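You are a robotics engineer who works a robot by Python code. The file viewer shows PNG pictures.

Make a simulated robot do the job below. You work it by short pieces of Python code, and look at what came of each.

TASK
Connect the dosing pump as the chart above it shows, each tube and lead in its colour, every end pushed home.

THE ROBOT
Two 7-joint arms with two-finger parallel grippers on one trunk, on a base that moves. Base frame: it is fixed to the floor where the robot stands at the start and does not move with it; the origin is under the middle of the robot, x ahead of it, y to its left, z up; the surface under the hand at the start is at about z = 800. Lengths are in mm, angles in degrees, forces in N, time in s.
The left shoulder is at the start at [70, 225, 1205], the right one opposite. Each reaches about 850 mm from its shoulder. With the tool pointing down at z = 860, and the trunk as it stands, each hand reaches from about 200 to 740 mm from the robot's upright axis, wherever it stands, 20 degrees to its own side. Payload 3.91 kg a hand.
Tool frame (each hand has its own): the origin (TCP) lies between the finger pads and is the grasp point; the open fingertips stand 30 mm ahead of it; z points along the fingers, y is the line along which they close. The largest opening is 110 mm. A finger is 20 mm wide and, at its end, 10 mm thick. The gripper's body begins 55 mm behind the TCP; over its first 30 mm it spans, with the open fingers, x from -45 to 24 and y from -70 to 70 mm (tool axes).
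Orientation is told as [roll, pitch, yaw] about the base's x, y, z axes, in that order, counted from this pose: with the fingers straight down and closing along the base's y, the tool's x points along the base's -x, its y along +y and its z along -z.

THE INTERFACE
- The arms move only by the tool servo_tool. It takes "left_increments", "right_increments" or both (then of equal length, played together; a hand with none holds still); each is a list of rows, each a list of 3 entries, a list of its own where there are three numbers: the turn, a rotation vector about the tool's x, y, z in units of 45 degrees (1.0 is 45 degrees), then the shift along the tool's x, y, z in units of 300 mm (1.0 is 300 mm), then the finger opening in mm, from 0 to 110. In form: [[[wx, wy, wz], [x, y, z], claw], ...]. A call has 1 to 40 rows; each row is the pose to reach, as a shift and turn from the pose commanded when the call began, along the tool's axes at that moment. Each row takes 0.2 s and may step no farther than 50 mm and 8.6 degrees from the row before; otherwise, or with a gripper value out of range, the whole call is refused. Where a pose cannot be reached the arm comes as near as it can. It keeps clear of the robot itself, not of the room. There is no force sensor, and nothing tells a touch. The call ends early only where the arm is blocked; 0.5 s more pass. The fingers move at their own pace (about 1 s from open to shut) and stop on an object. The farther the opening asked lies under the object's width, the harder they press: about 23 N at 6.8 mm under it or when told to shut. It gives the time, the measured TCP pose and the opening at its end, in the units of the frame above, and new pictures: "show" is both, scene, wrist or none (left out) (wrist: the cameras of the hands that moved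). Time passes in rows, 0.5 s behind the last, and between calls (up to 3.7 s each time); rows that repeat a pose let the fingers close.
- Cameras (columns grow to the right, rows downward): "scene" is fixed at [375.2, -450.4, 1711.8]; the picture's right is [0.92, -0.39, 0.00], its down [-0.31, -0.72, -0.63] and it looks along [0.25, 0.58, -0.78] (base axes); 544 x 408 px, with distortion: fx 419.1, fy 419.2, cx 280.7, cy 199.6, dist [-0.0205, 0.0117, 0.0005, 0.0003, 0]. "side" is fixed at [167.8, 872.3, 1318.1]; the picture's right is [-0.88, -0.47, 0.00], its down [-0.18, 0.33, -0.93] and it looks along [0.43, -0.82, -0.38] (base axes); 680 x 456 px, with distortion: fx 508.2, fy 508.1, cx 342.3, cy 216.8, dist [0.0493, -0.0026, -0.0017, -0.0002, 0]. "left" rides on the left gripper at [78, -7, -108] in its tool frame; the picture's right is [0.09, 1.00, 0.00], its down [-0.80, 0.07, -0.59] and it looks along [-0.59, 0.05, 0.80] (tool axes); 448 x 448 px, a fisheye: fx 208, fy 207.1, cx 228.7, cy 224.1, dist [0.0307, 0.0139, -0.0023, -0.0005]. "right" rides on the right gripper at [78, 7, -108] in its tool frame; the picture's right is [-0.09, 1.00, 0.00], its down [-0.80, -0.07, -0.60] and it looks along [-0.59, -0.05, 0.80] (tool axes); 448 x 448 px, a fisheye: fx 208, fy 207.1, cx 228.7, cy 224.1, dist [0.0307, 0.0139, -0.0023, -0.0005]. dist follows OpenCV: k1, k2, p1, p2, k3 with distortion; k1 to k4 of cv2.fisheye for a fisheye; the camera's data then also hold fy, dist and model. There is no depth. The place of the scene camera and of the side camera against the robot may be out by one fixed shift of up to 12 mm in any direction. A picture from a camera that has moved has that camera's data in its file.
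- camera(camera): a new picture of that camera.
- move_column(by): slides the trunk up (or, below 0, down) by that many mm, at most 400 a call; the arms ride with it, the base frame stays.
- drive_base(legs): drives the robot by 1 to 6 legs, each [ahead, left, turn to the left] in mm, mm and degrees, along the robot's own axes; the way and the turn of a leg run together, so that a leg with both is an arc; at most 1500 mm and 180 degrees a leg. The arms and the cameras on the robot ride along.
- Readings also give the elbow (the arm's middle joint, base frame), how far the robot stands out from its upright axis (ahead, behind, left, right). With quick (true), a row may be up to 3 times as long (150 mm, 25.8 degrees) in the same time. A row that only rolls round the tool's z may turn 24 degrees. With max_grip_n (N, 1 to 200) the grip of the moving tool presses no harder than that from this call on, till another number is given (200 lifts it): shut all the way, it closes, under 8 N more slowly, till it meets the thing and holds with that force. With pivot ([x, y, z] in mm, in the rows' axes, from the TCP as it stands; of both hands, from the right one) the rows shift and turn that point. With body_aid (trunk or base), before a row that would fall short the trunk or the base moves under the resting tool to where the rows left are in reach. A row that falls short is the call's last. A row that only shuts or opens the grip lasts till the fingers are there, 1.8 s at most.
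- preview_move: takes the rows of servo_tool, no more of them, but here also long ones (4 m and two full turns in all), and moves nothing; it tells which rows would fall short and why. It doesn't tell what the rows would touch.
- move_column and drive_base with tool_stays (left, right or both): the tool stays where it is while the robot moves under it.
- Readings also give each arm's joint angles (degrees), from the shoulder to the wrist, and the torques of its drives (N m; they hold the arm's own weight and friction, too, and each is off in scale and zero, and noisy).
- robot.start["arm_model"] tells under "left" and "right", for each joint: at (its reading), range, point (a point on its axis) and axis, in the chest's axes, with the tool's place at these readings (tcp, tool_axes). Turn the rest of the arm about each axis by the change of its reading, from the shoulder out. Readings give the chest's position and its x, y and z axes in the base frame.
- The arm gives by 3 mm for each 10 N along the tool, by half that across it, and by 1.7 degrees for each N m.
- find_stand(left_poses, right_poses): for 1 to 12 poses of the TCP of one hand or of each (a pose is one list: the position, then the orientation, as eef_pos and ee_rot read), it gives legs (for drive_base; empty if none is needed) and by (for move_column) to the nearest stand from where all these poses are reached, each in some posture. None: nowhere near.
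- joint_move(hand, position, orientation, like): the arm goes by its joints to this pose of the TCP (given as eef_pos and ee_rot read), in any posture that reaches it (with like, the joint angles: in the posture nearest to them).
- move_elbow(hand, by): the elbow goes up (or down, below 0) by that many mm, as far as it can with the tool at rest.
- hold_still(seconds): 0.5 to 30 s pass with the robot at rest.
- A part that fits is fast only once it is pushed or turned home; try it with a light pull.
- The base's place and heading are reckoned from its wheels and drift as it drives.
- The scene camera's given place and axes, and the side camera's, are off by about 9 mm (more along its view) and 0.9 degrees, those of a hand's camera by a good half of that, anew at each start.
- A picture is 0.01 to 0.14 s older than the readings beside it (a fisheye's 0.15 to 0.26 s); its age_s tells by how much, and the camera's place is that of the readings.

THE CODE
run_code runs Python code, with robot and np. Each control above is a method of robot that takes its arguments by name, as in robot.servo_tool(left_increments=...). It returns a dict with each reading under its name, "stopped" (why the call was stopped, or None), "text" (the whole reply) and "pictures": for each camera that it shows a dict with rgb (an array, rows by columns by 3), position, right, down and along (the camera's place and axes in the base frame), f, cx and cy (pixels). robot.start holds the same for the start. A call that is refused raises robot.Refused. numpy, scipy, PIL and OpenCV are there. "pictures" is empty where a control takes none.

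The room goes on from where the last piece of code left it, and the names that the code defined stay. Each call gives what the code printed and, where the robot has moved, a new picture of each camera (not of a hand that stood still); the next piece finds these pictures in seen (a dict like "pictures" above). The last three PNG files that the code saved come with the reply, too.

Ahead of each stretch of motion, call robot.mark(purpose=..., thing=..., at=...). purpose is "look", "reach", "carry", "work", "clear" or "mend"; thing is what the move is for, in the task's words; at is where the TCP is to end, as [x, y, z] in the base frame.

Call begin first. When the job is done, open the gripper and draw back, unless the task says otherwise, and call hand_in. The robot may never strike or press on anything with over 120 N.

Request:
begin()

```text
The code runs in /workdir/runs/start0.
time_s: 0.0
left_eef_pos: [322.4, 397.1, 1188.8]
left_ee_rot: [0.0, 0.0, 0.1]
left_width: 110.1
left_joint angles: [17.3, 139.6, 1.0, 117.7, -83.8, 51.9, 113.2]
left_joint torques: [4.62, 8.16, 5.3, -5.92, 0.02, 0.0, -0.03]
left_elbow: [21.7, 419.4, 1429.8]
right_eef_pos: [440.6, 42.0, 1231.5]
right_ee_rot: [-0.2, 0.1, 0.1]
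right_width: 110.1
right_joint angles: [161.7, -5.6, -133.1, 85.6, -38.5, 74.4, -171.1]
right_joint torques: [12.9, 6.97, 1.81, -7.52, -0.08, -0.17, -0.14]
right_elbow: [175.3, -179.2, 1483.6]
trunk travel left (down, up): [-700.0, 240.0]
robot x, y, heading: [0.6, 0.3, -0.0]
stands out: [487.0, 265.0, 498.0, 284.0]
chest position: [3.5, 2.5, 1204.5]
chest axes: [[1.0, 0.0, -0.0027], [0.0, 1.0, -0.0019], [0.0027, 0.0019, 1.0]]
at 0 s; pictures: scene, right, left, side
```

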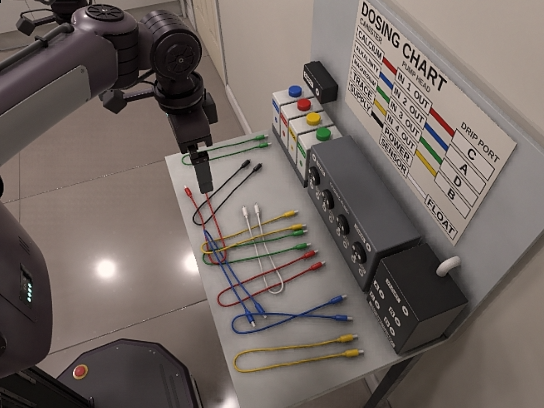

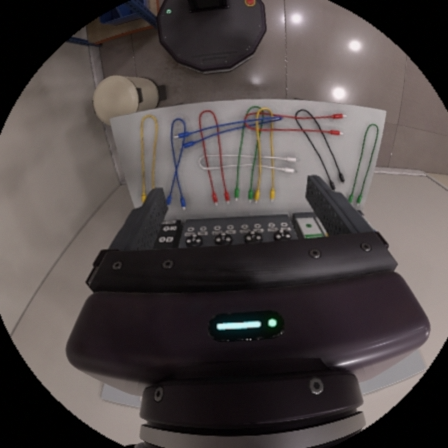

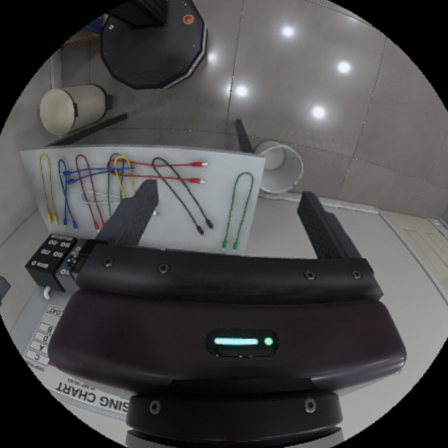

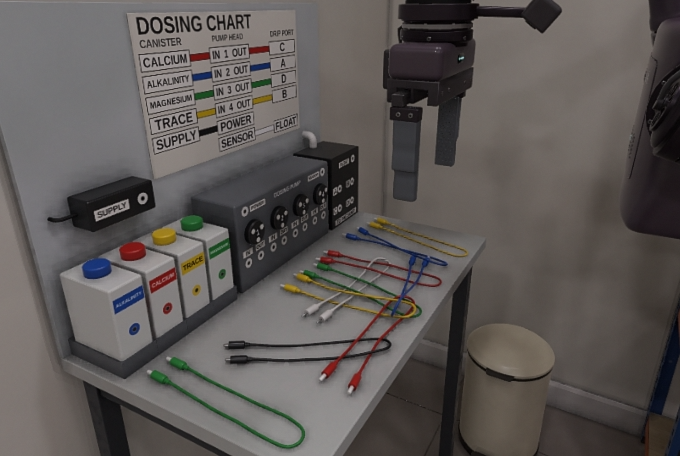

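```python
import cv2, os
from PIL import Image
print(robot.start.keys())
P=robot.start['pictures']
for k,v in P.items():
    print(k,{a:b for a,b in v.items() if a!='rgb'}, v['rgb'].shape)
print(robot.start['arm_model'])
def save(rgb,name,s=3,box=None):
    im=Image.fromarray(rgb)
    if box: im=im.crop(box)
    im=im.resize((int(im.width*s),int(im.height*s)),Image.LANCZOS); im.save(name)
save(P['scene']['rgb'],'scene0.png',3)
save(P['side']['rgb'],'side0.png',2.5)
save(P['right']['rgb'],'right0.png',5,(100,80,400,270))
print(os.getcwd(), os.listdir('.'))
```

```text
dict_keys(['stopped', 'text', 'time_s', 'left_eef_pos', 'left_ee_rot', 'left_width', 'left_joint angles', 'left_joint torques', 'left_elbow', 'right_eef_pos', 'right_ee_rot', 'right_width', 'right_joint angles', 'right_joint torques', 'right_elbow', 'trunk travel left (down, up)', 'robot x, y, heading', 'stands out', 'chest position', 'chest axes', 'pictures', 'arm_model'])
scene {'position': array([ 375.2, -450.4, 1711.8]), 'right': array([ 0.919 , -0.3944,  0.    ]), 'down': array([-0.3069, -0.7152, -0.6279]), 'along': array([ 0.2476,  0.577 , -0.7783]), 'f': 419.1, 'cx': 280.7, 'cy': 199.6, 'fy': 419.2, 'dist': array([-0.0205,  0.0117,  0.0005,  0.0003,  0.    ]), 'model': 'radial', 'age_s': 0.032} (408, 544, 3)
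right {'position': array([ 364.7,   49. , 1339.9]), 'right': array([ 8.800e-02,  9.961e-01, -1.000e-04]), 'down': array([ 0.8015, -0.0708,  0.5937]), 'along': array([ 0.5914, -0.0524, -0.8046]), 'f': 208.0, 'cx': 228.7, 'cy': 224.1, 'fy': 207.1, 'dist': array([ 0.0307,  0.0139, -0.0023, -0.0005]), 'model': 'fisheye', 'age_s': 0.195} (448, 448, 3)
left {'position': array([ 244.5,  390.4, 1297.9]), 'right': array([-0.0894,  0.996 , -0.0014]), 'down': array([0.8016, 0.0728, 0.5934]), 'along': array([ 0.5912,  0.052 , -0.8049]), 'f': 208.0, 'cx': 228.7, 'cy': 224.1, 'fy': 207.1, 'dist': array([ 0.0307,  0.0139, -0.0023, -0.0005]), 'model': 'fisheye', 'age_s': 0.197} (448, 448, 3)
side {'position': array([ 167.8,  872.3, 1318.1]), 'right': array([-0.8831, -0.4691,  0.    ]), 'down': array([-0.1777,  0.3345, -0.9255]), 'along': array([ 0.4342, -0.8173, -0.3788]), 'f': 508.2, 'cx': 342.3, 'cy': 216.8, 'fy': 508.1, 'dist': array([ 0.0493, -0.0026, -0.0017, -0.0002,  0.    ]), 'model': 'radial', 'age_s': 0.033} (456, 680, 3)
{'left': {'at': [17.31, 139.59, 1.02, 117.68, -83.84, 51.86, 113.2], 'range': [[-66.0, 170.0], [-23.0, 147.0], [-147.0, 147.0], [2.0, 144.0], [-84.0, 84.0], [-115.0, 115.0], [-172.0, 172.0]], 'point': [[66.8, 152.7, 0.7], [66.8, 222.7, 0.8], [46.2, 281.0, 66.3], [17.2, 416.5, 225.3], [292.1, 338.6, 223.2], [315.5, 393.0, 177.1], [315.8, 393.1, 122.1]], 'axis': [[0.0, -1.0, -0.0019], [0.9539, -0.0006, 0.3001], [0.2285, -0.6469, -0.7276], [0.2114, 0.7625, -0.6115], [-0.2391, -0.5663, -0.7888], [-0.9195, 0.393, -0.0035], [-0.0046, -0.002, 1.0]], 'slides': [False, False, False, False, False, False, False], 'tcp': [316.4, 393.4, -12.9], 'tool_axes': [[-1.0, -0.0009, -0.0046], [-0.001, 1.0, 0.002], [0.0046, 0.002, -1.0]]}, 'right': {'at': [161.66, -5.62, -133.1, 85.56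, -38.49, 74.42, -171.08], 'range': [[-66.0, 170.0], [-23.0, 147.0], [-147.0, 147.0], [2.0, 144.0], [-84.0, 84.0], [-115.0, 115.0], [-172.0, 172.0]], 'point': [[66.8, -157.3, 0.1], [66.8, -227.3, -0.1], [94.7, -218.6, 85.1], [172.5, -183.9, 278.0], [362.7, 25.7, 238.7], [434.1, 37.0, 218.9], [434.4, 37.1, 163.9]], 'axis': [[0.0, -1.0, -0.0019], [0.95, 0.0006, -0.3122], [0.3107, 0.0962, 0.9456], [-0.7146, 0.6796, 0.1656], [0.2612, 0.0396, 0.9645], [-0.1554, 0.9879, 0.0015], [0.0043, 0.0022, -1.0]], 'slides': [False, False, False, False, False, False, False], 'tcp': [435.0, 37.4, 28.9], 'tool_axes': [[-1.0, -0.0003, -0.0043], [-0.0003, 1.0, 0.0022], [0.0043, 0.0022, -1.0]]}}
/workdir/runs/start0 ['now.json', '.link', '.new', '.mark', 'side0.png', '.shown', 'right0.png', 'scene0.png', 'printed.txt', 'pics']
at 0 s; pictures: scene0.png, side0.png, right0.png
```

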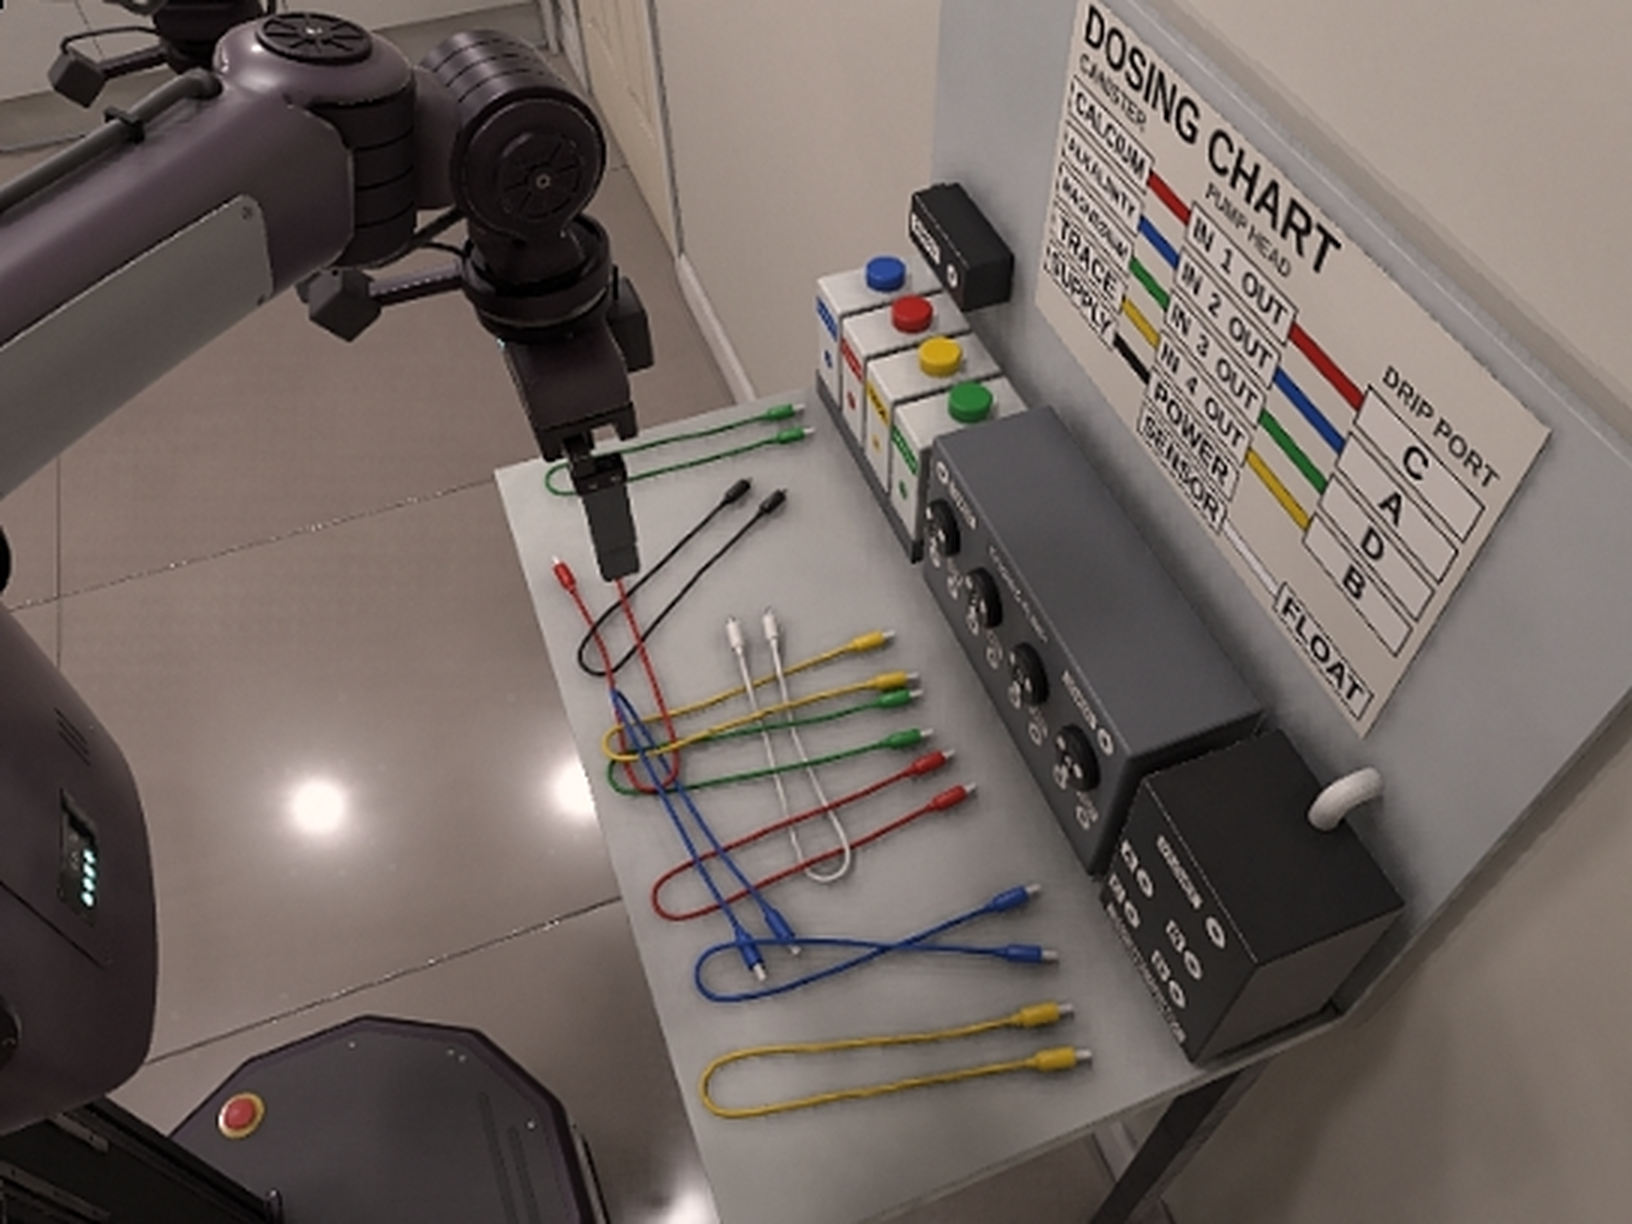

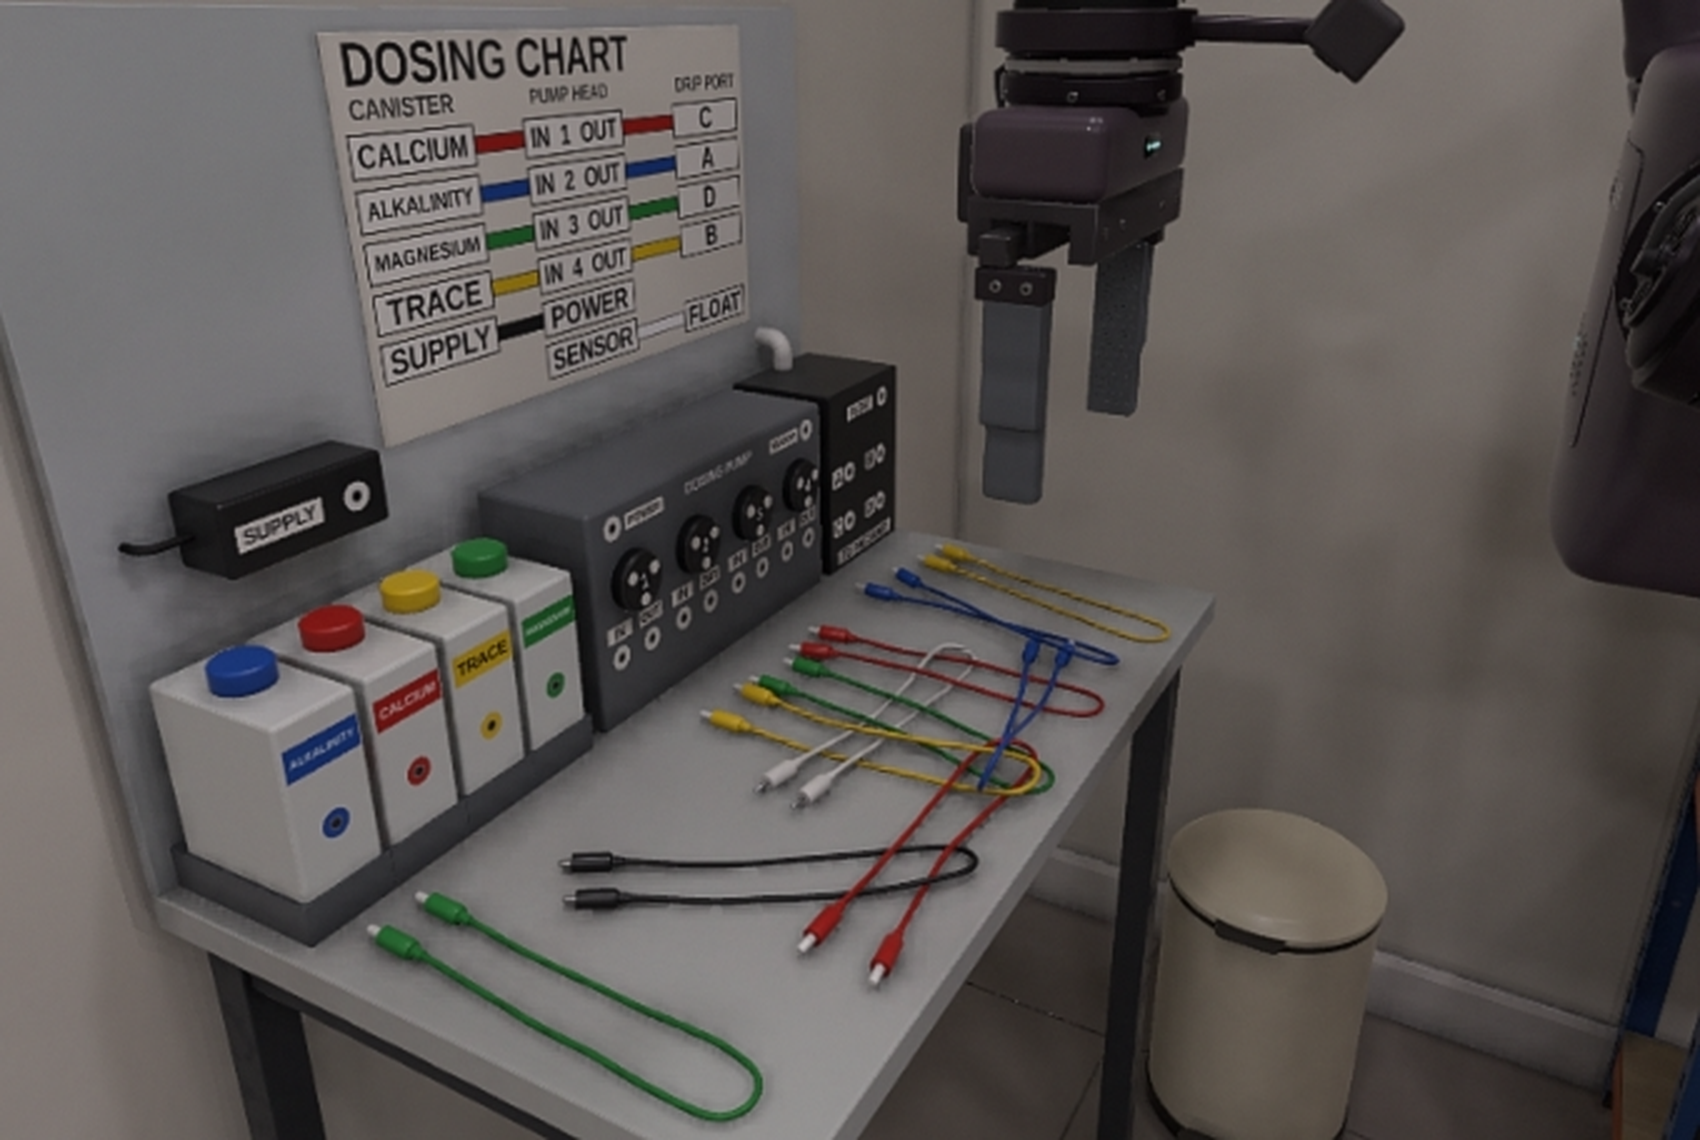

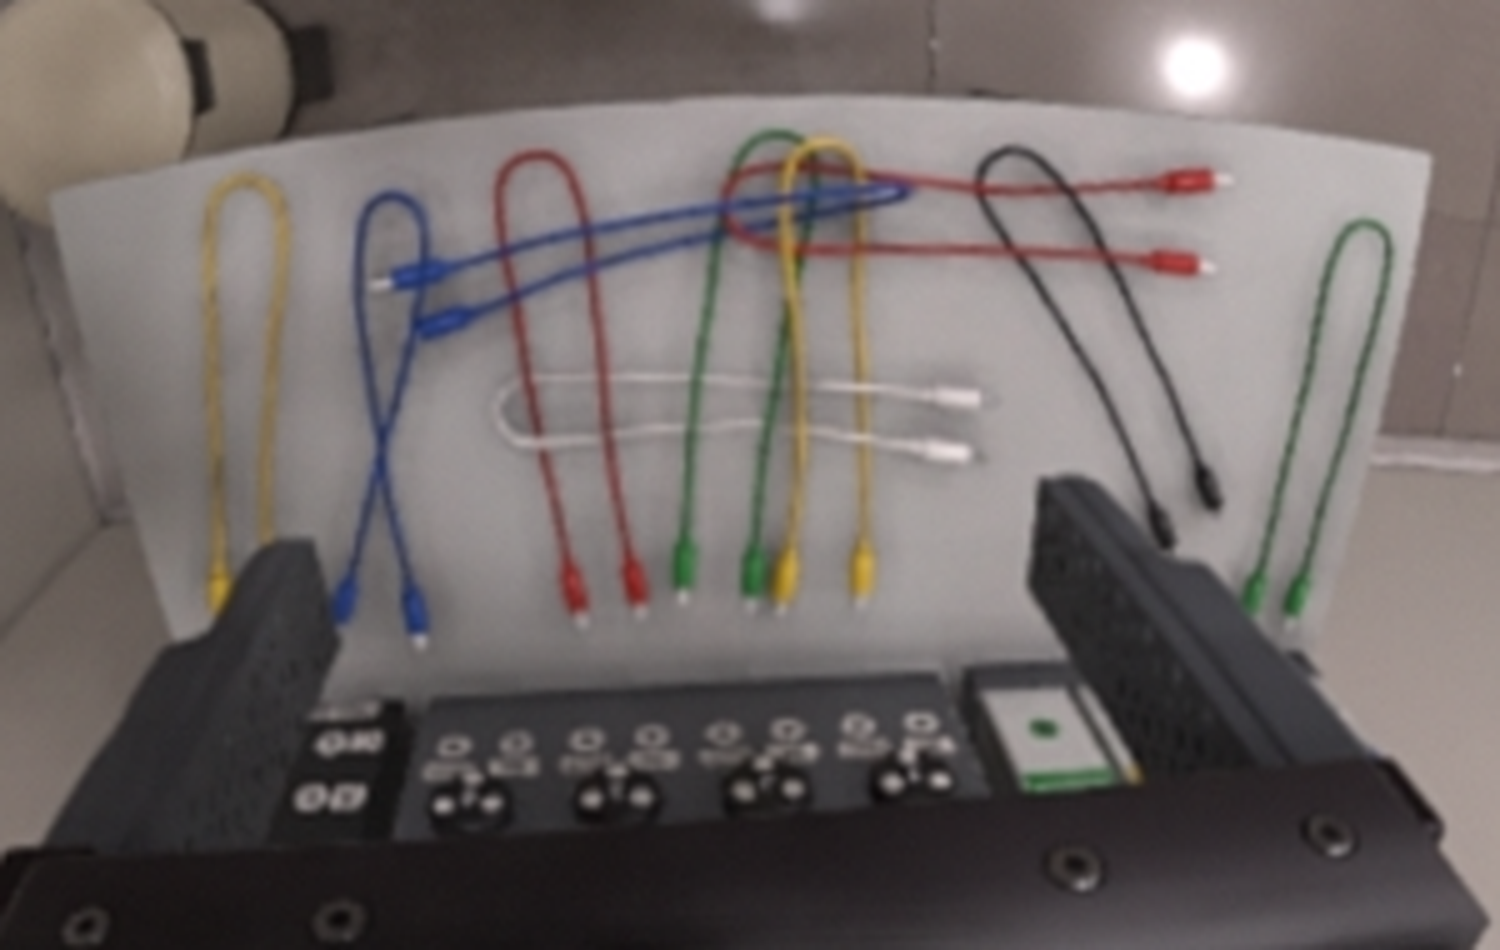

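```python
from scipy.spatial.transform import Rotation as Rot
from scipy.optimize import least_squares
np.set_printoptions(precision=2,suppress=True,linewidth=160)
def camR(c): 
    R=np.array([c['right'],c['down'],c['along']],float)
    U,S,Vt=np.linalg.svd(R); return U@Vt   # world->cam
def proj(c,X):
    X=np.atleast_2d(np.array(X,float)); p=(X-c['position'])@camR(c).T
    d=c['dist']
    if c['model']=='fisheye':
        r=np.hypot(p[:,0],p[:,1]); th=np.arctan2(r,p[:,2])
        td=th*(1+d[0]*th**2+d[1]*th**4+d[2]*th**6+d[3]*th**8)
        s=td/np.maximum(r,1e-9); x=p[:,0]*s; y=p[:,1]*s
    else:
        a=p[:,0]/p[:,2]; b=p[:,1]/p[:,2]; r2=a*a+b*b
        k=1+d[0]*r2+d[1]*r2**2+d[4]*r2**3
        x=a*k+2*d[2]*a*b+d[3]*(r2+2*a*a); y=b*k+d[2]*(r2+2*b*b)+2*d[3]*a*b
    return np.stack([c['f']*x+c['cx'],c['fy']*y+c['cy']],1)
def ray(c,uv):
    uv=np.atleast_2d(np.array(uv,float)); d=c['dist']
    x=(uv[:,0]-c['cx'])/c['f']; y=(uv[:,1]-c['cy'])/c['fy']
    if c['model']=='fisheye':
        td=np.hypot(x,y); th=td.copy()
        for _ in range(20):
            f=th*(1+d[0]*th**2+d[1]*th**4+d[2]*th**6+d[3]*th**8)-td
            th-=f/(1+3*d[0]*th**2+5*d[1]*th**4+7*d[2]*th**6+9*d[3]*th**8)
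        s=np.sin(th)/np.maximum(td,1e-9); v=np.stack([x*s,y*s,np.cos(th)],1)
    else:
        K=np.array([[c['f'],0,c['cx']],[0,c['fy'],c['cy']],[0,0,1]])
        u=cv2.undistortPoints(uv.reshape(-1,1,2),K,np.array(d,float)).reshape(-1,2)
        v=np.c_[u,np.ones(len(u))]; v/=np.linalg.norm(v,axis=1)[:,None]
    return v@camR(c)
def onplane(c,uv,val,ax=2):
    r=ray(c,uv); t=(val-c['position'][ax])/r[:,ax]; return c['position']+r*t[:,None]
def tri(obs):
    A=np.zeros((3,3)); b=np.zeros(3)
    for c,uv in obs:
        r=ray(c,uv)[0]; M=np.eye(3)-np.outer(r,r); A+=M; b+=M@c['position']
    X=np.linalg.solve(A,b)
    return X,[np.linalg.norm(proj(c,X)[0]-uv) for c,uv in obs]
from PIL import ImageDraw
def zoom(rgb,box,s,name,grid=10,pts=None,gamma=1.0):
    x0,y0,x1,y1=box
    a=rgb[y0:y1,x0:x1]
    if gamma!=1: a=(255*(a/255.)**gamma).astype(np.uint8)
    im=Image.fromarray(a).resize(((x1-x0)*s,(y1-y0)*s),Image.BICUBIC); d=ImageDraw.Draw(im)
    if grid:
        for x in range((x0//grid+1)*grid,x1,grid):
            X=(x-x0+.5)*s; d.line([X,0,X,8],fill=(255,255,0)); d.text((X+2,8),str(x),fill=(255,255,0))
        for y in range((y0//grid+1)*grid,y1,grid):
            Y=(y-y0+.5)*s; d.line([0,Y,8,Y],fill=(255,255,0)); d.text((10,Y-5),str(y),fill=(255,255,0))
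    if pts is not None:
        for p in pts:
            X=(p[0]-x0+.5)*s; Y=(p[1]-y0+.5)*s; d.line([X-5,Y,X+5,Y],fill=(255,0,255)); d.line([X,Y-5,X,Y+5],fill=(255,0,255))
    if name: im.save(name)
    return im
zoom(P['side']['rgb'],(225,130,375,300),9,'a.png',gamma=.7)
zoom(P['scene']['rgb'],(295,140,425,365),7,'b.png',gamma=.7)
zoom(P['side']['rgb'],(90,170,270,410),6,'c.png',gamma=.7)
```

```text
at 0 s; pictures: a.png, b.png, c.png
```

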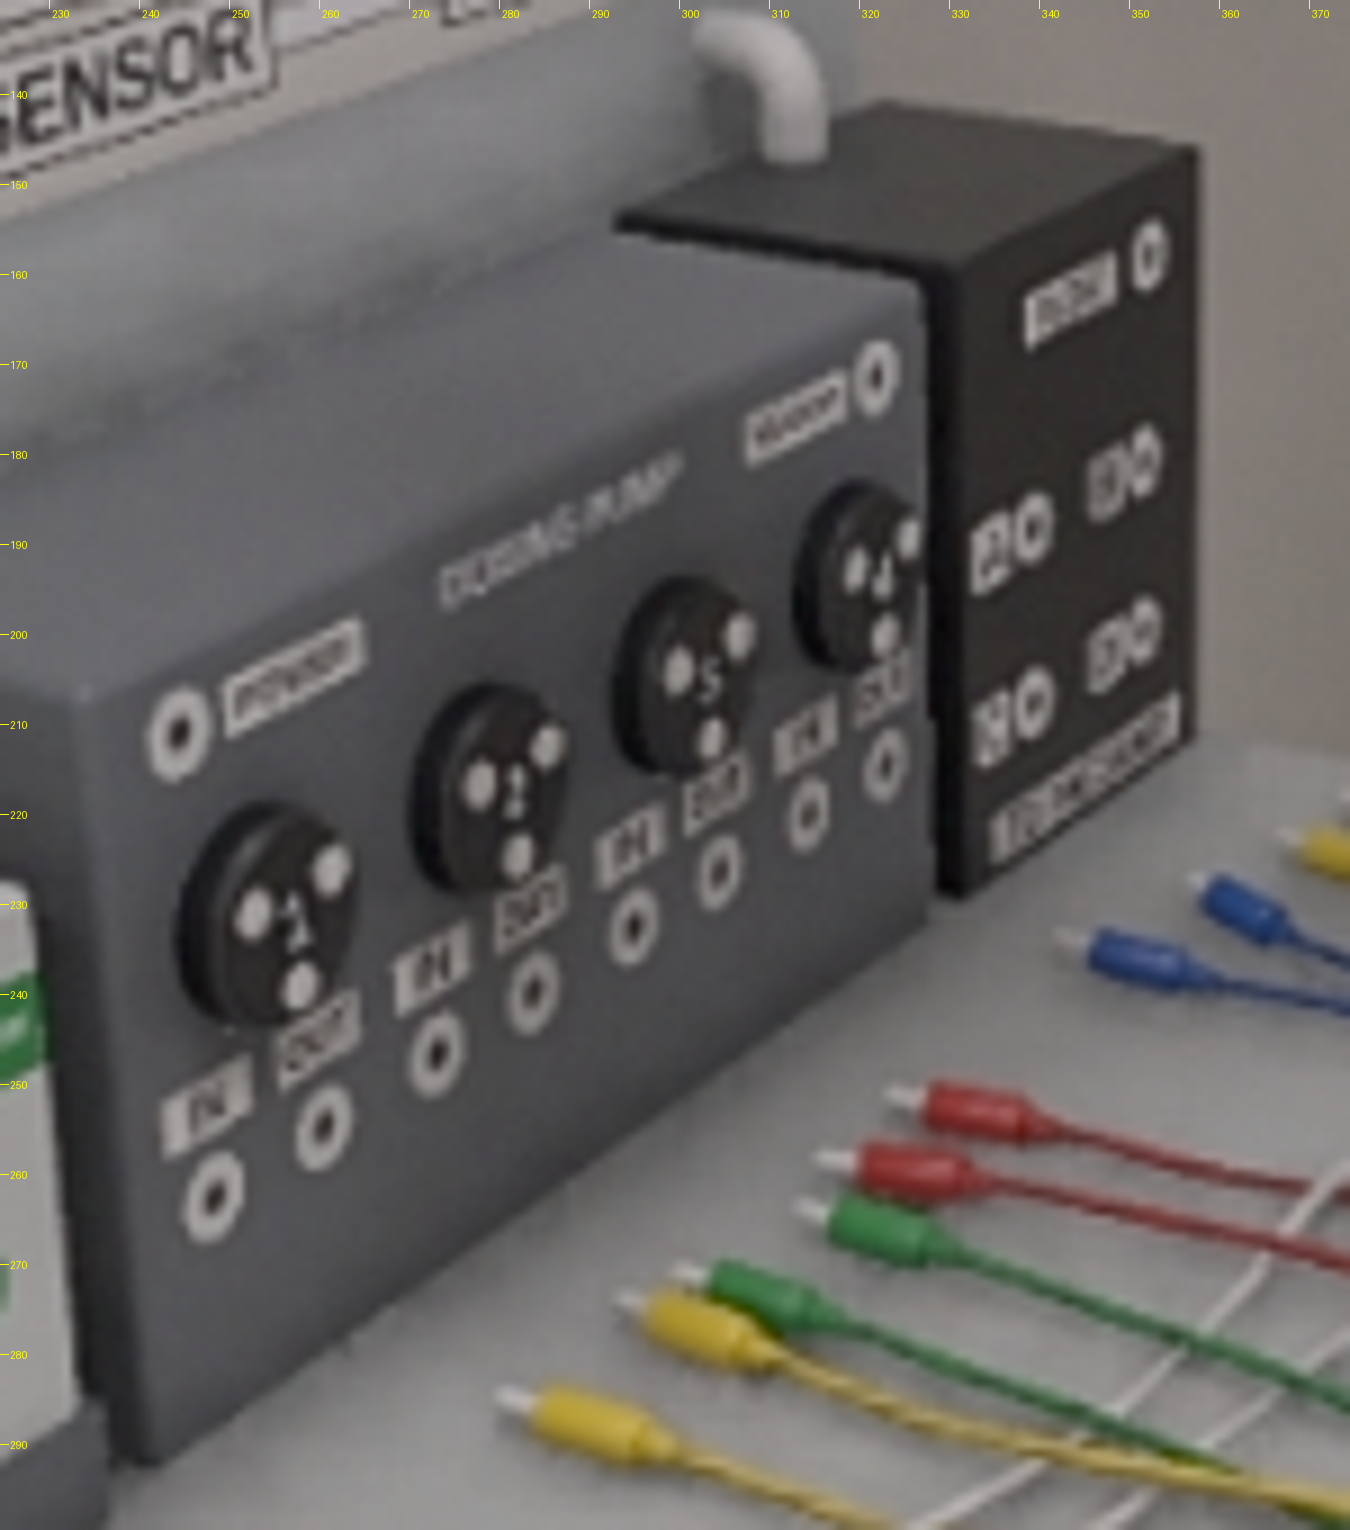

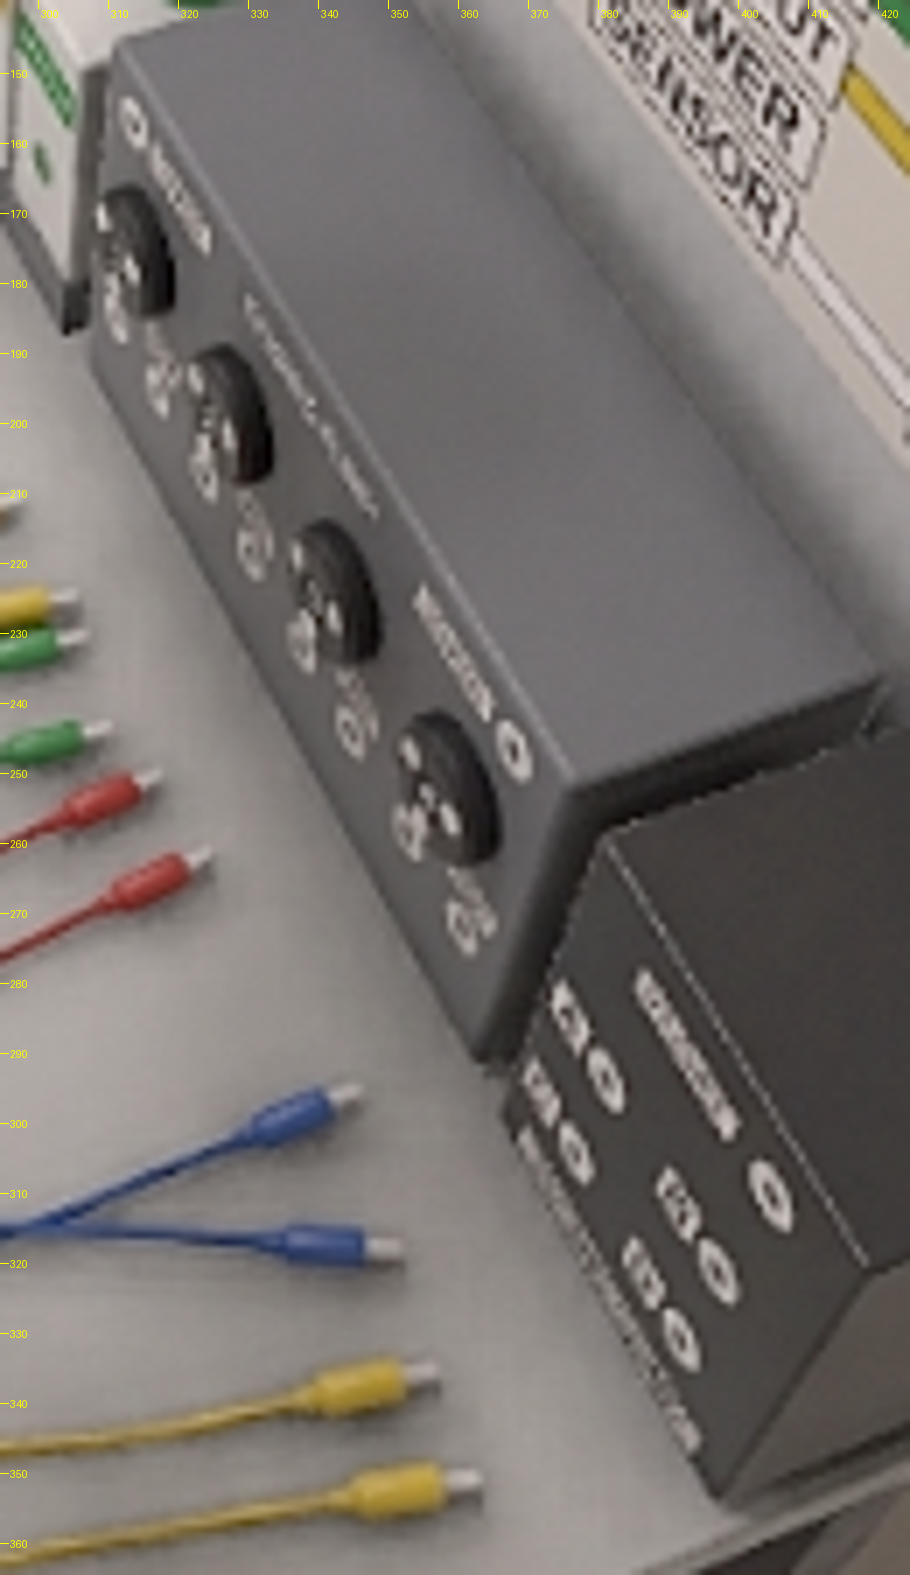

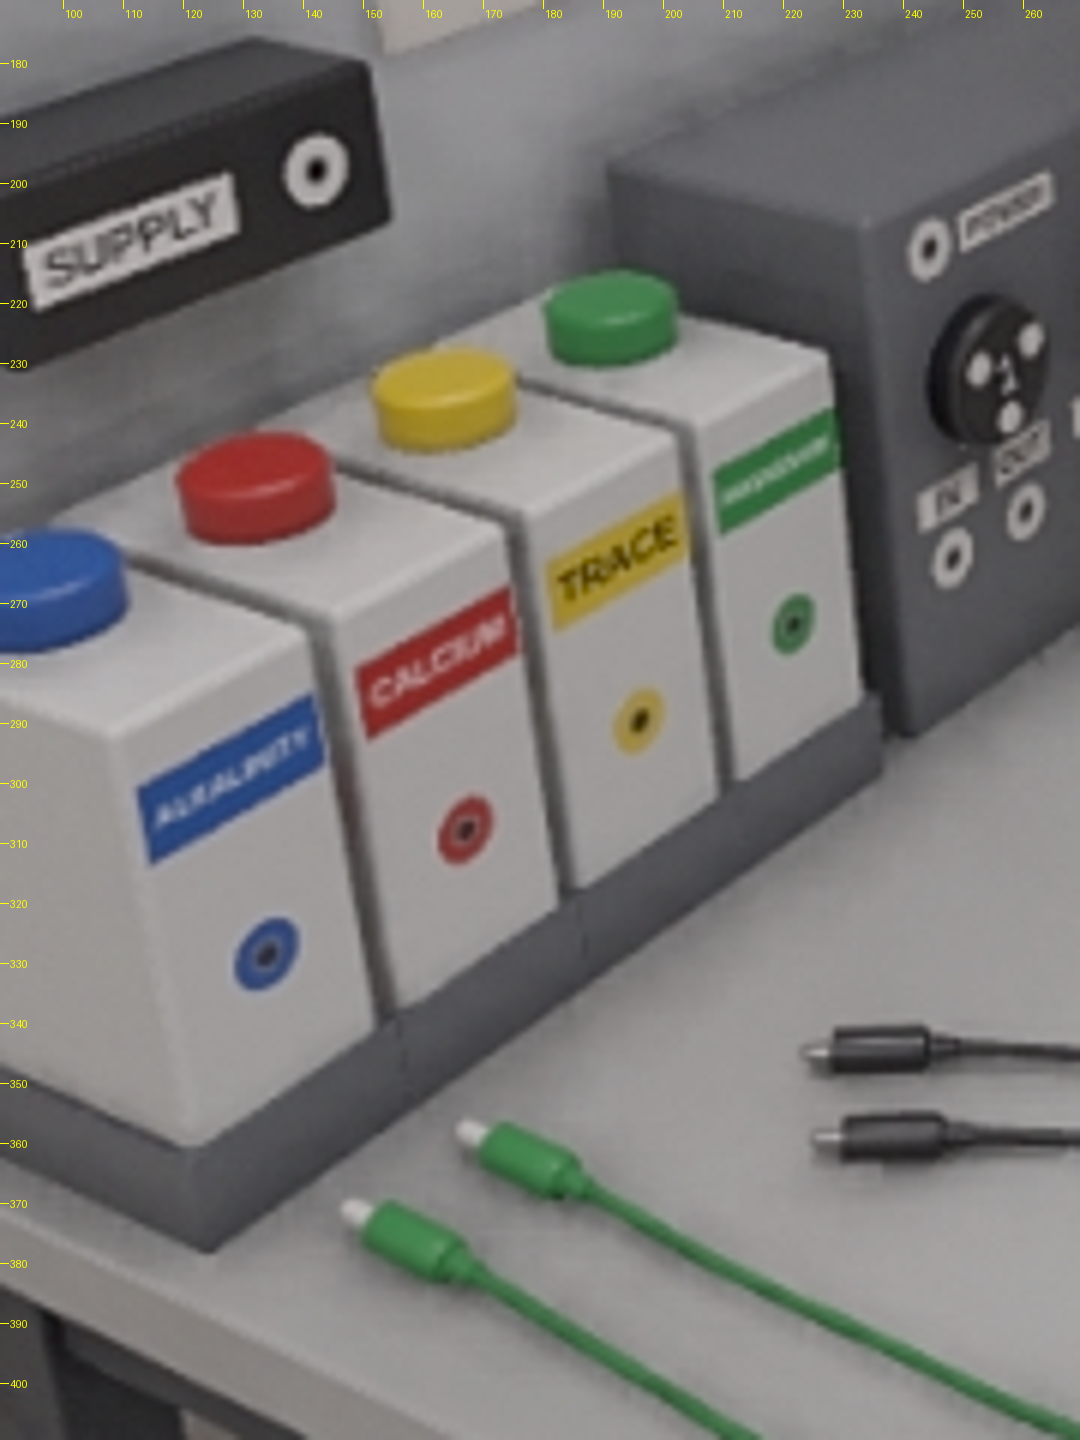

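```python
zoom(P['scene']['rgb'],(170,120,330,280),9,'a.png',gamma=.8)
zoom(P['scene']['rgb'],(200,240,375,385),8,'b.png',gamma=.8)
zoom(P['side']['rgb'],(270,205,480,405),7,'c.png',gamma=.7)
```

```text
at 0 s; pictures: a.png, b.png, c.png
```

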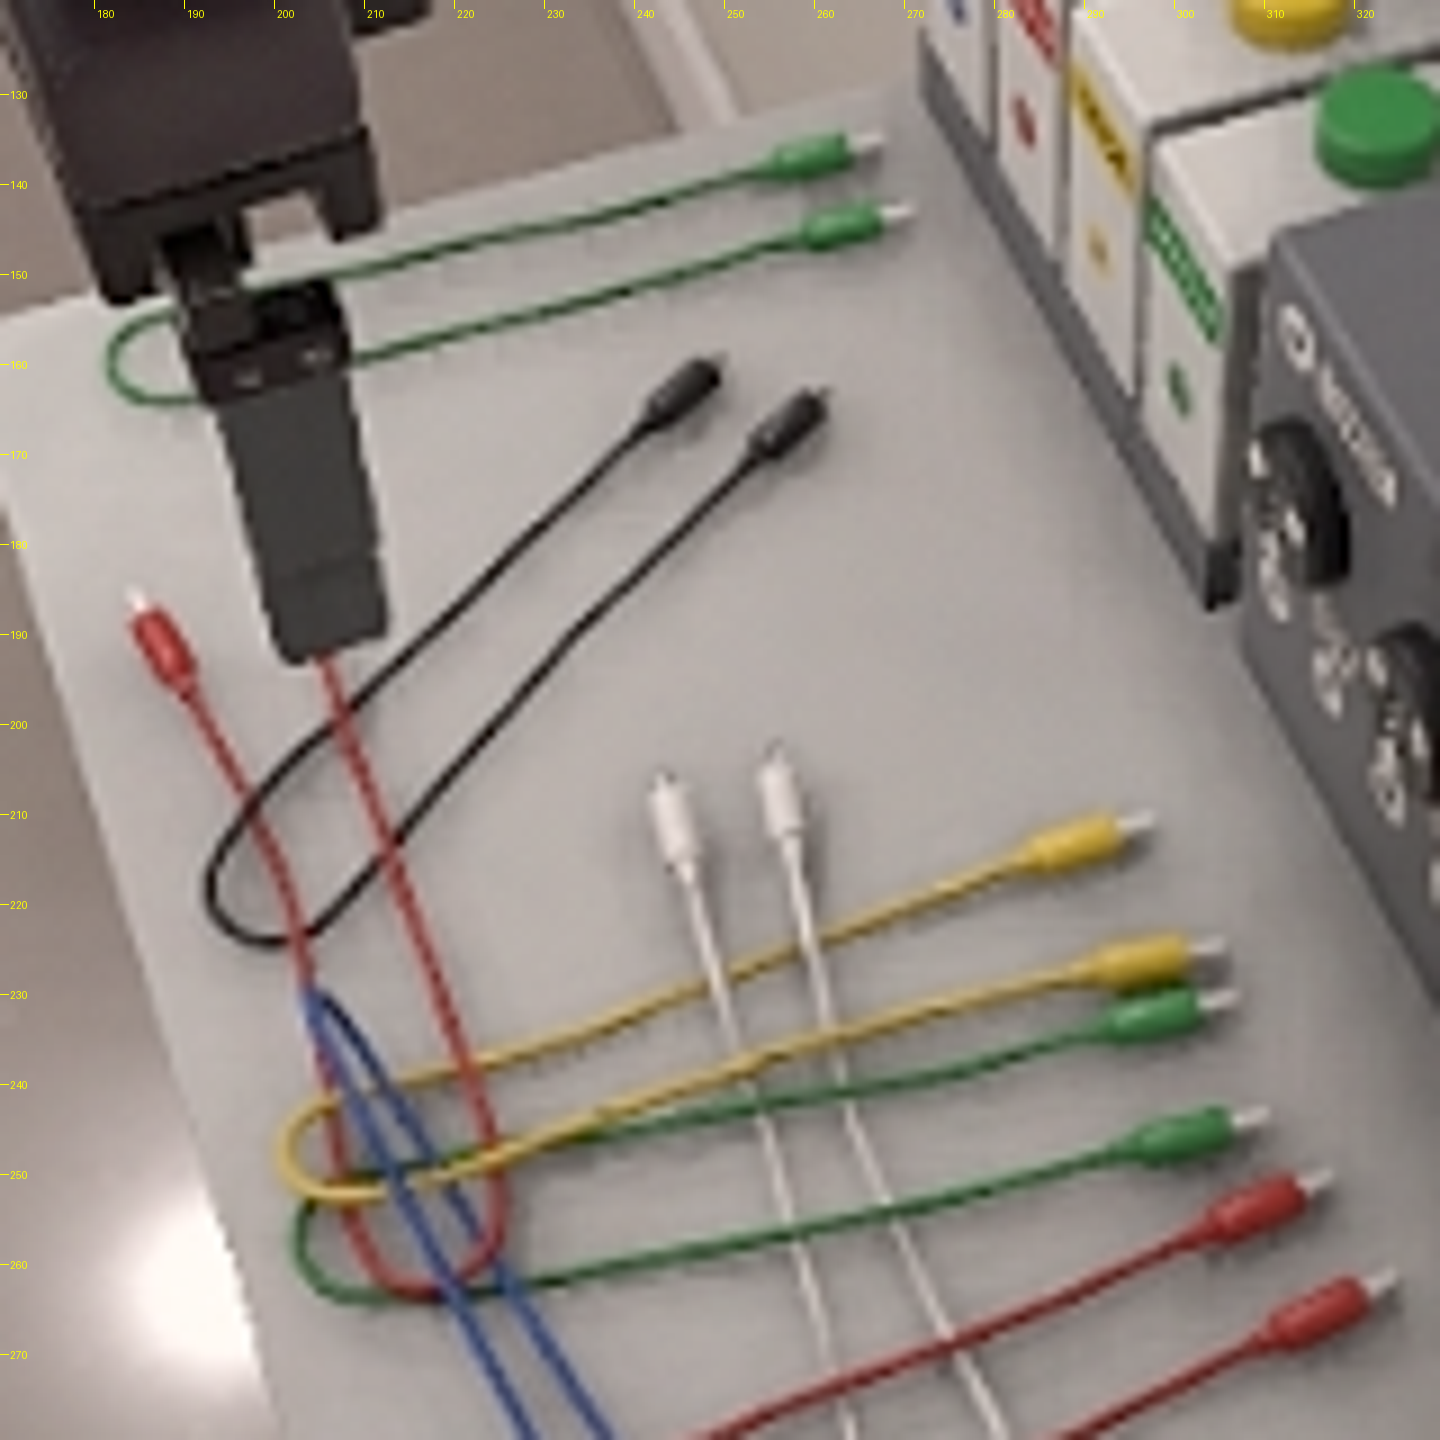

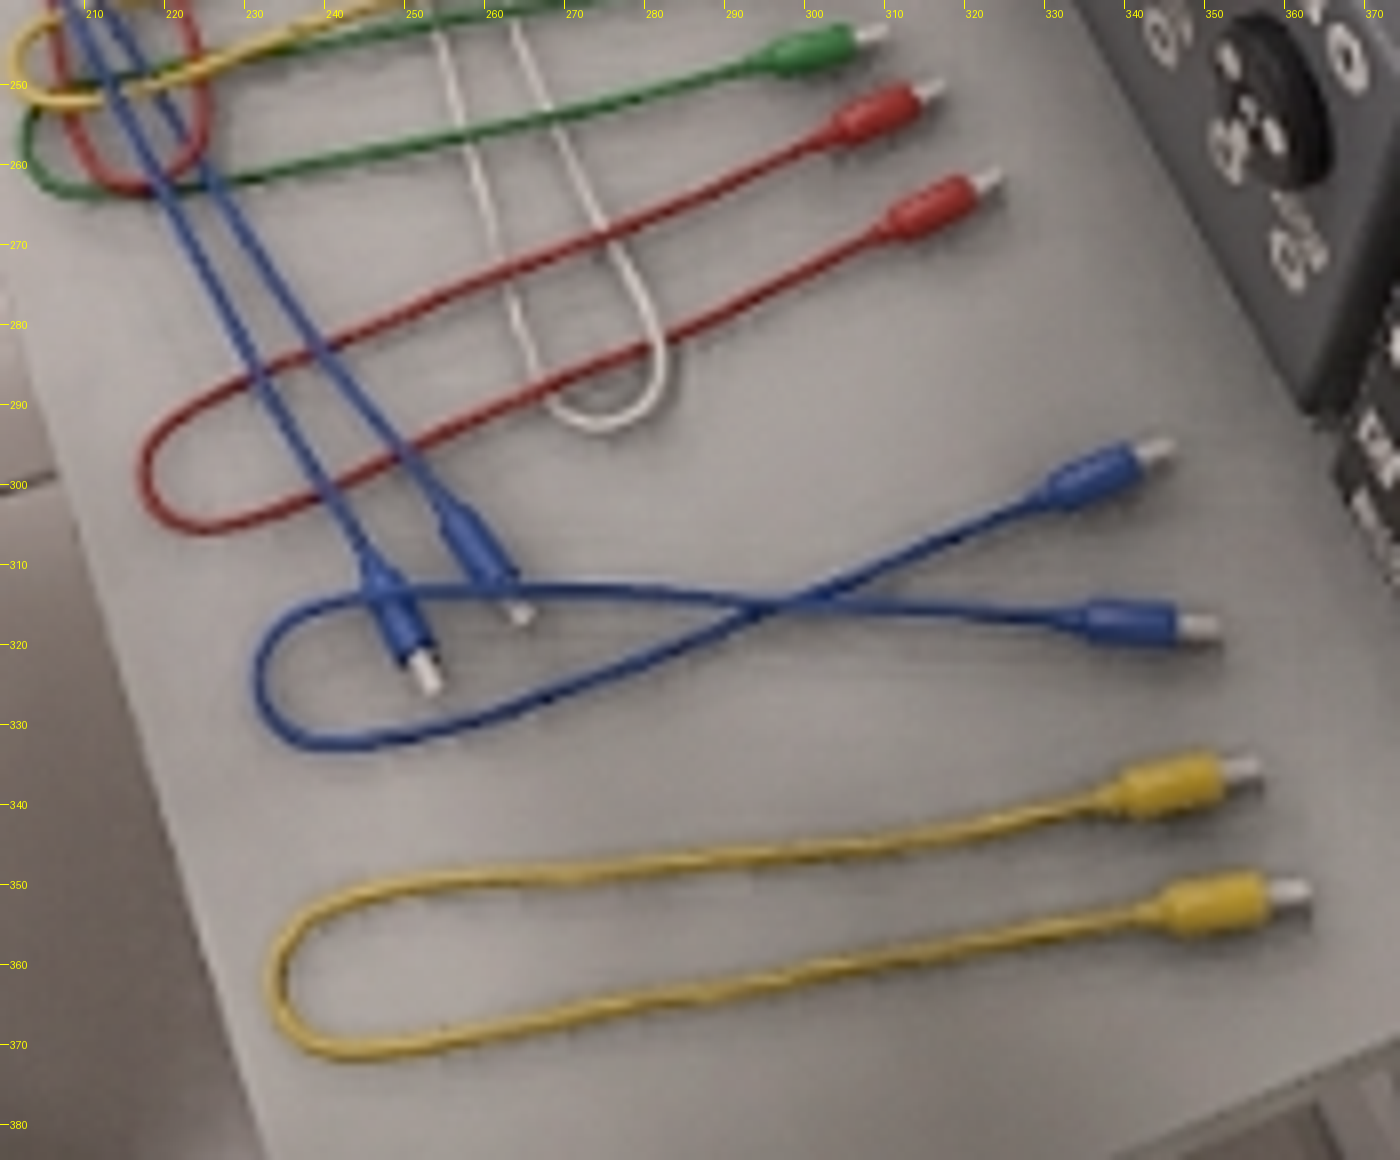

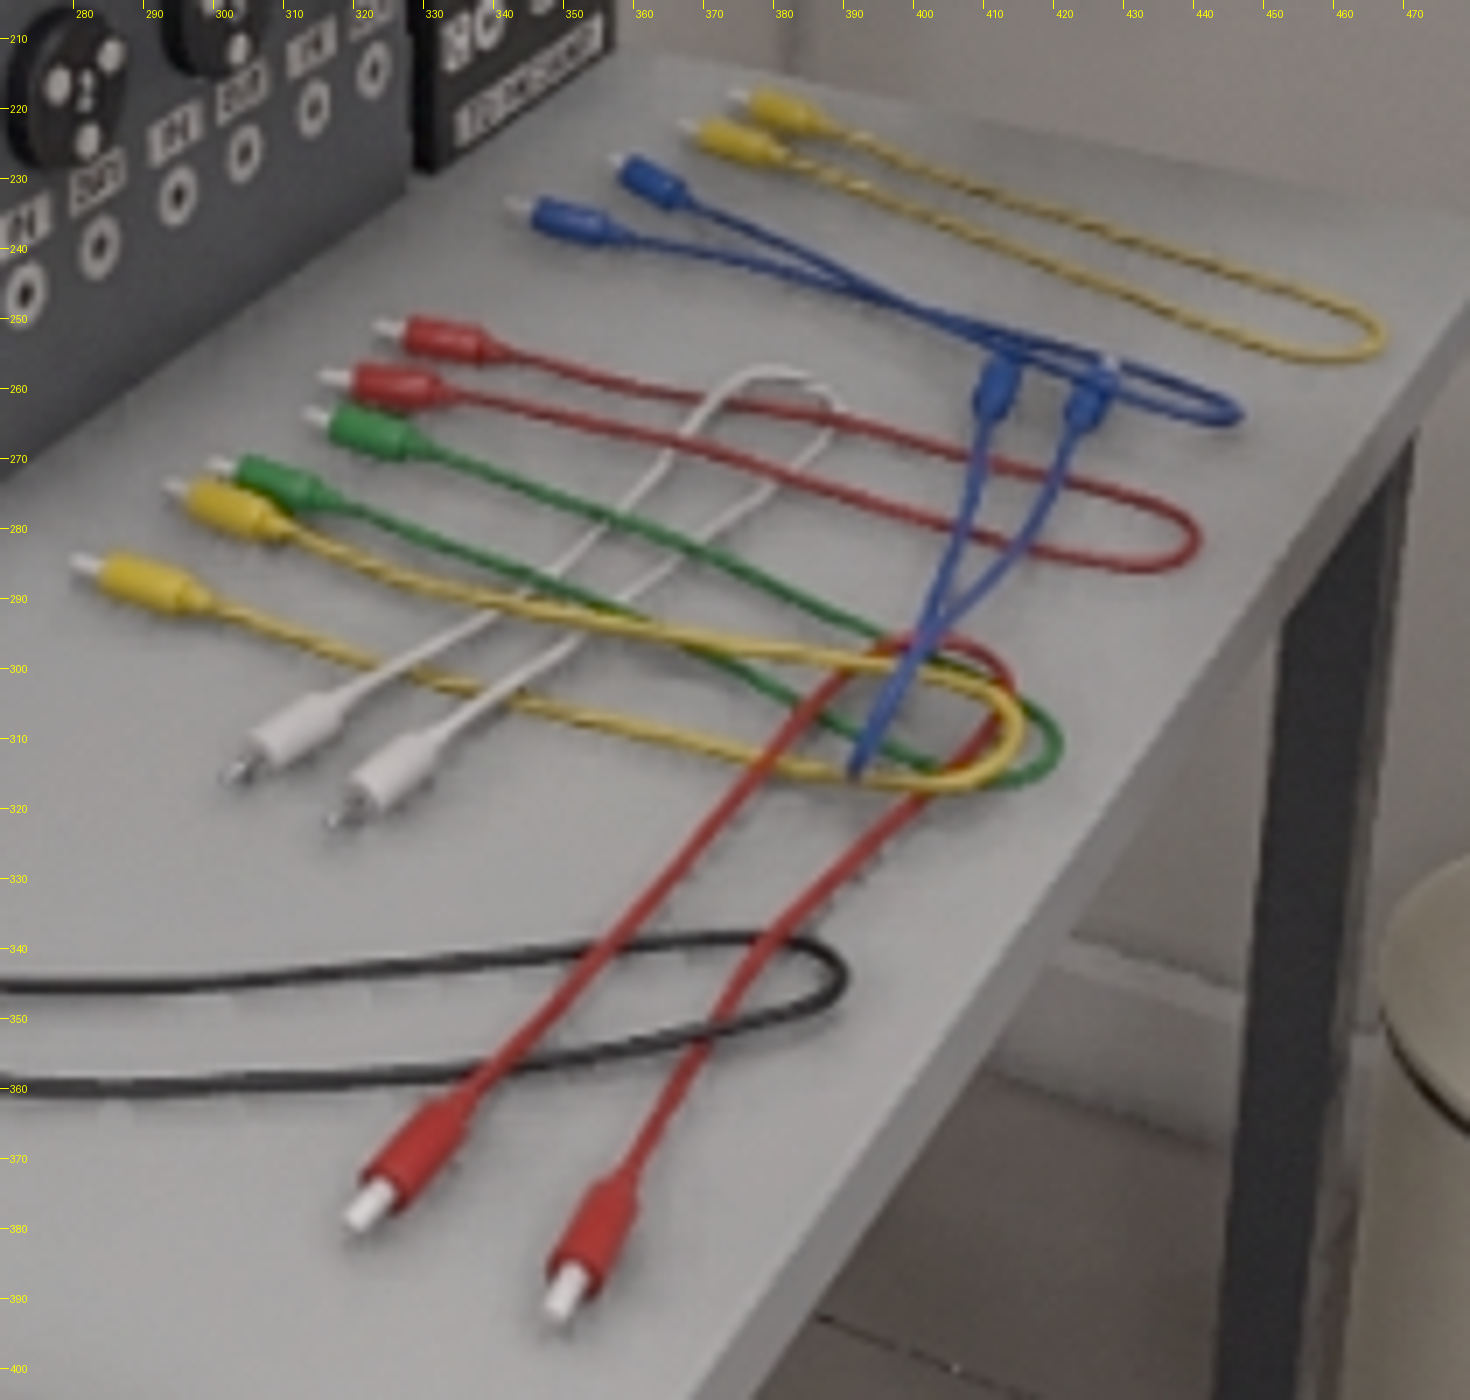

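```python
zoom(P['right']['rgb'],(105,95,255,255),9,'d.png',gamma=.8)
zoom(P['right']['rgb'],(240,95,390,255),9,'e.png',gamma=.8)
zoom(P['left']['rgb'],(15,140,275,295),6,'f.png',gamma=.8)
```

```text
at 0 s; pictures: d.png, e.png, f.png
```

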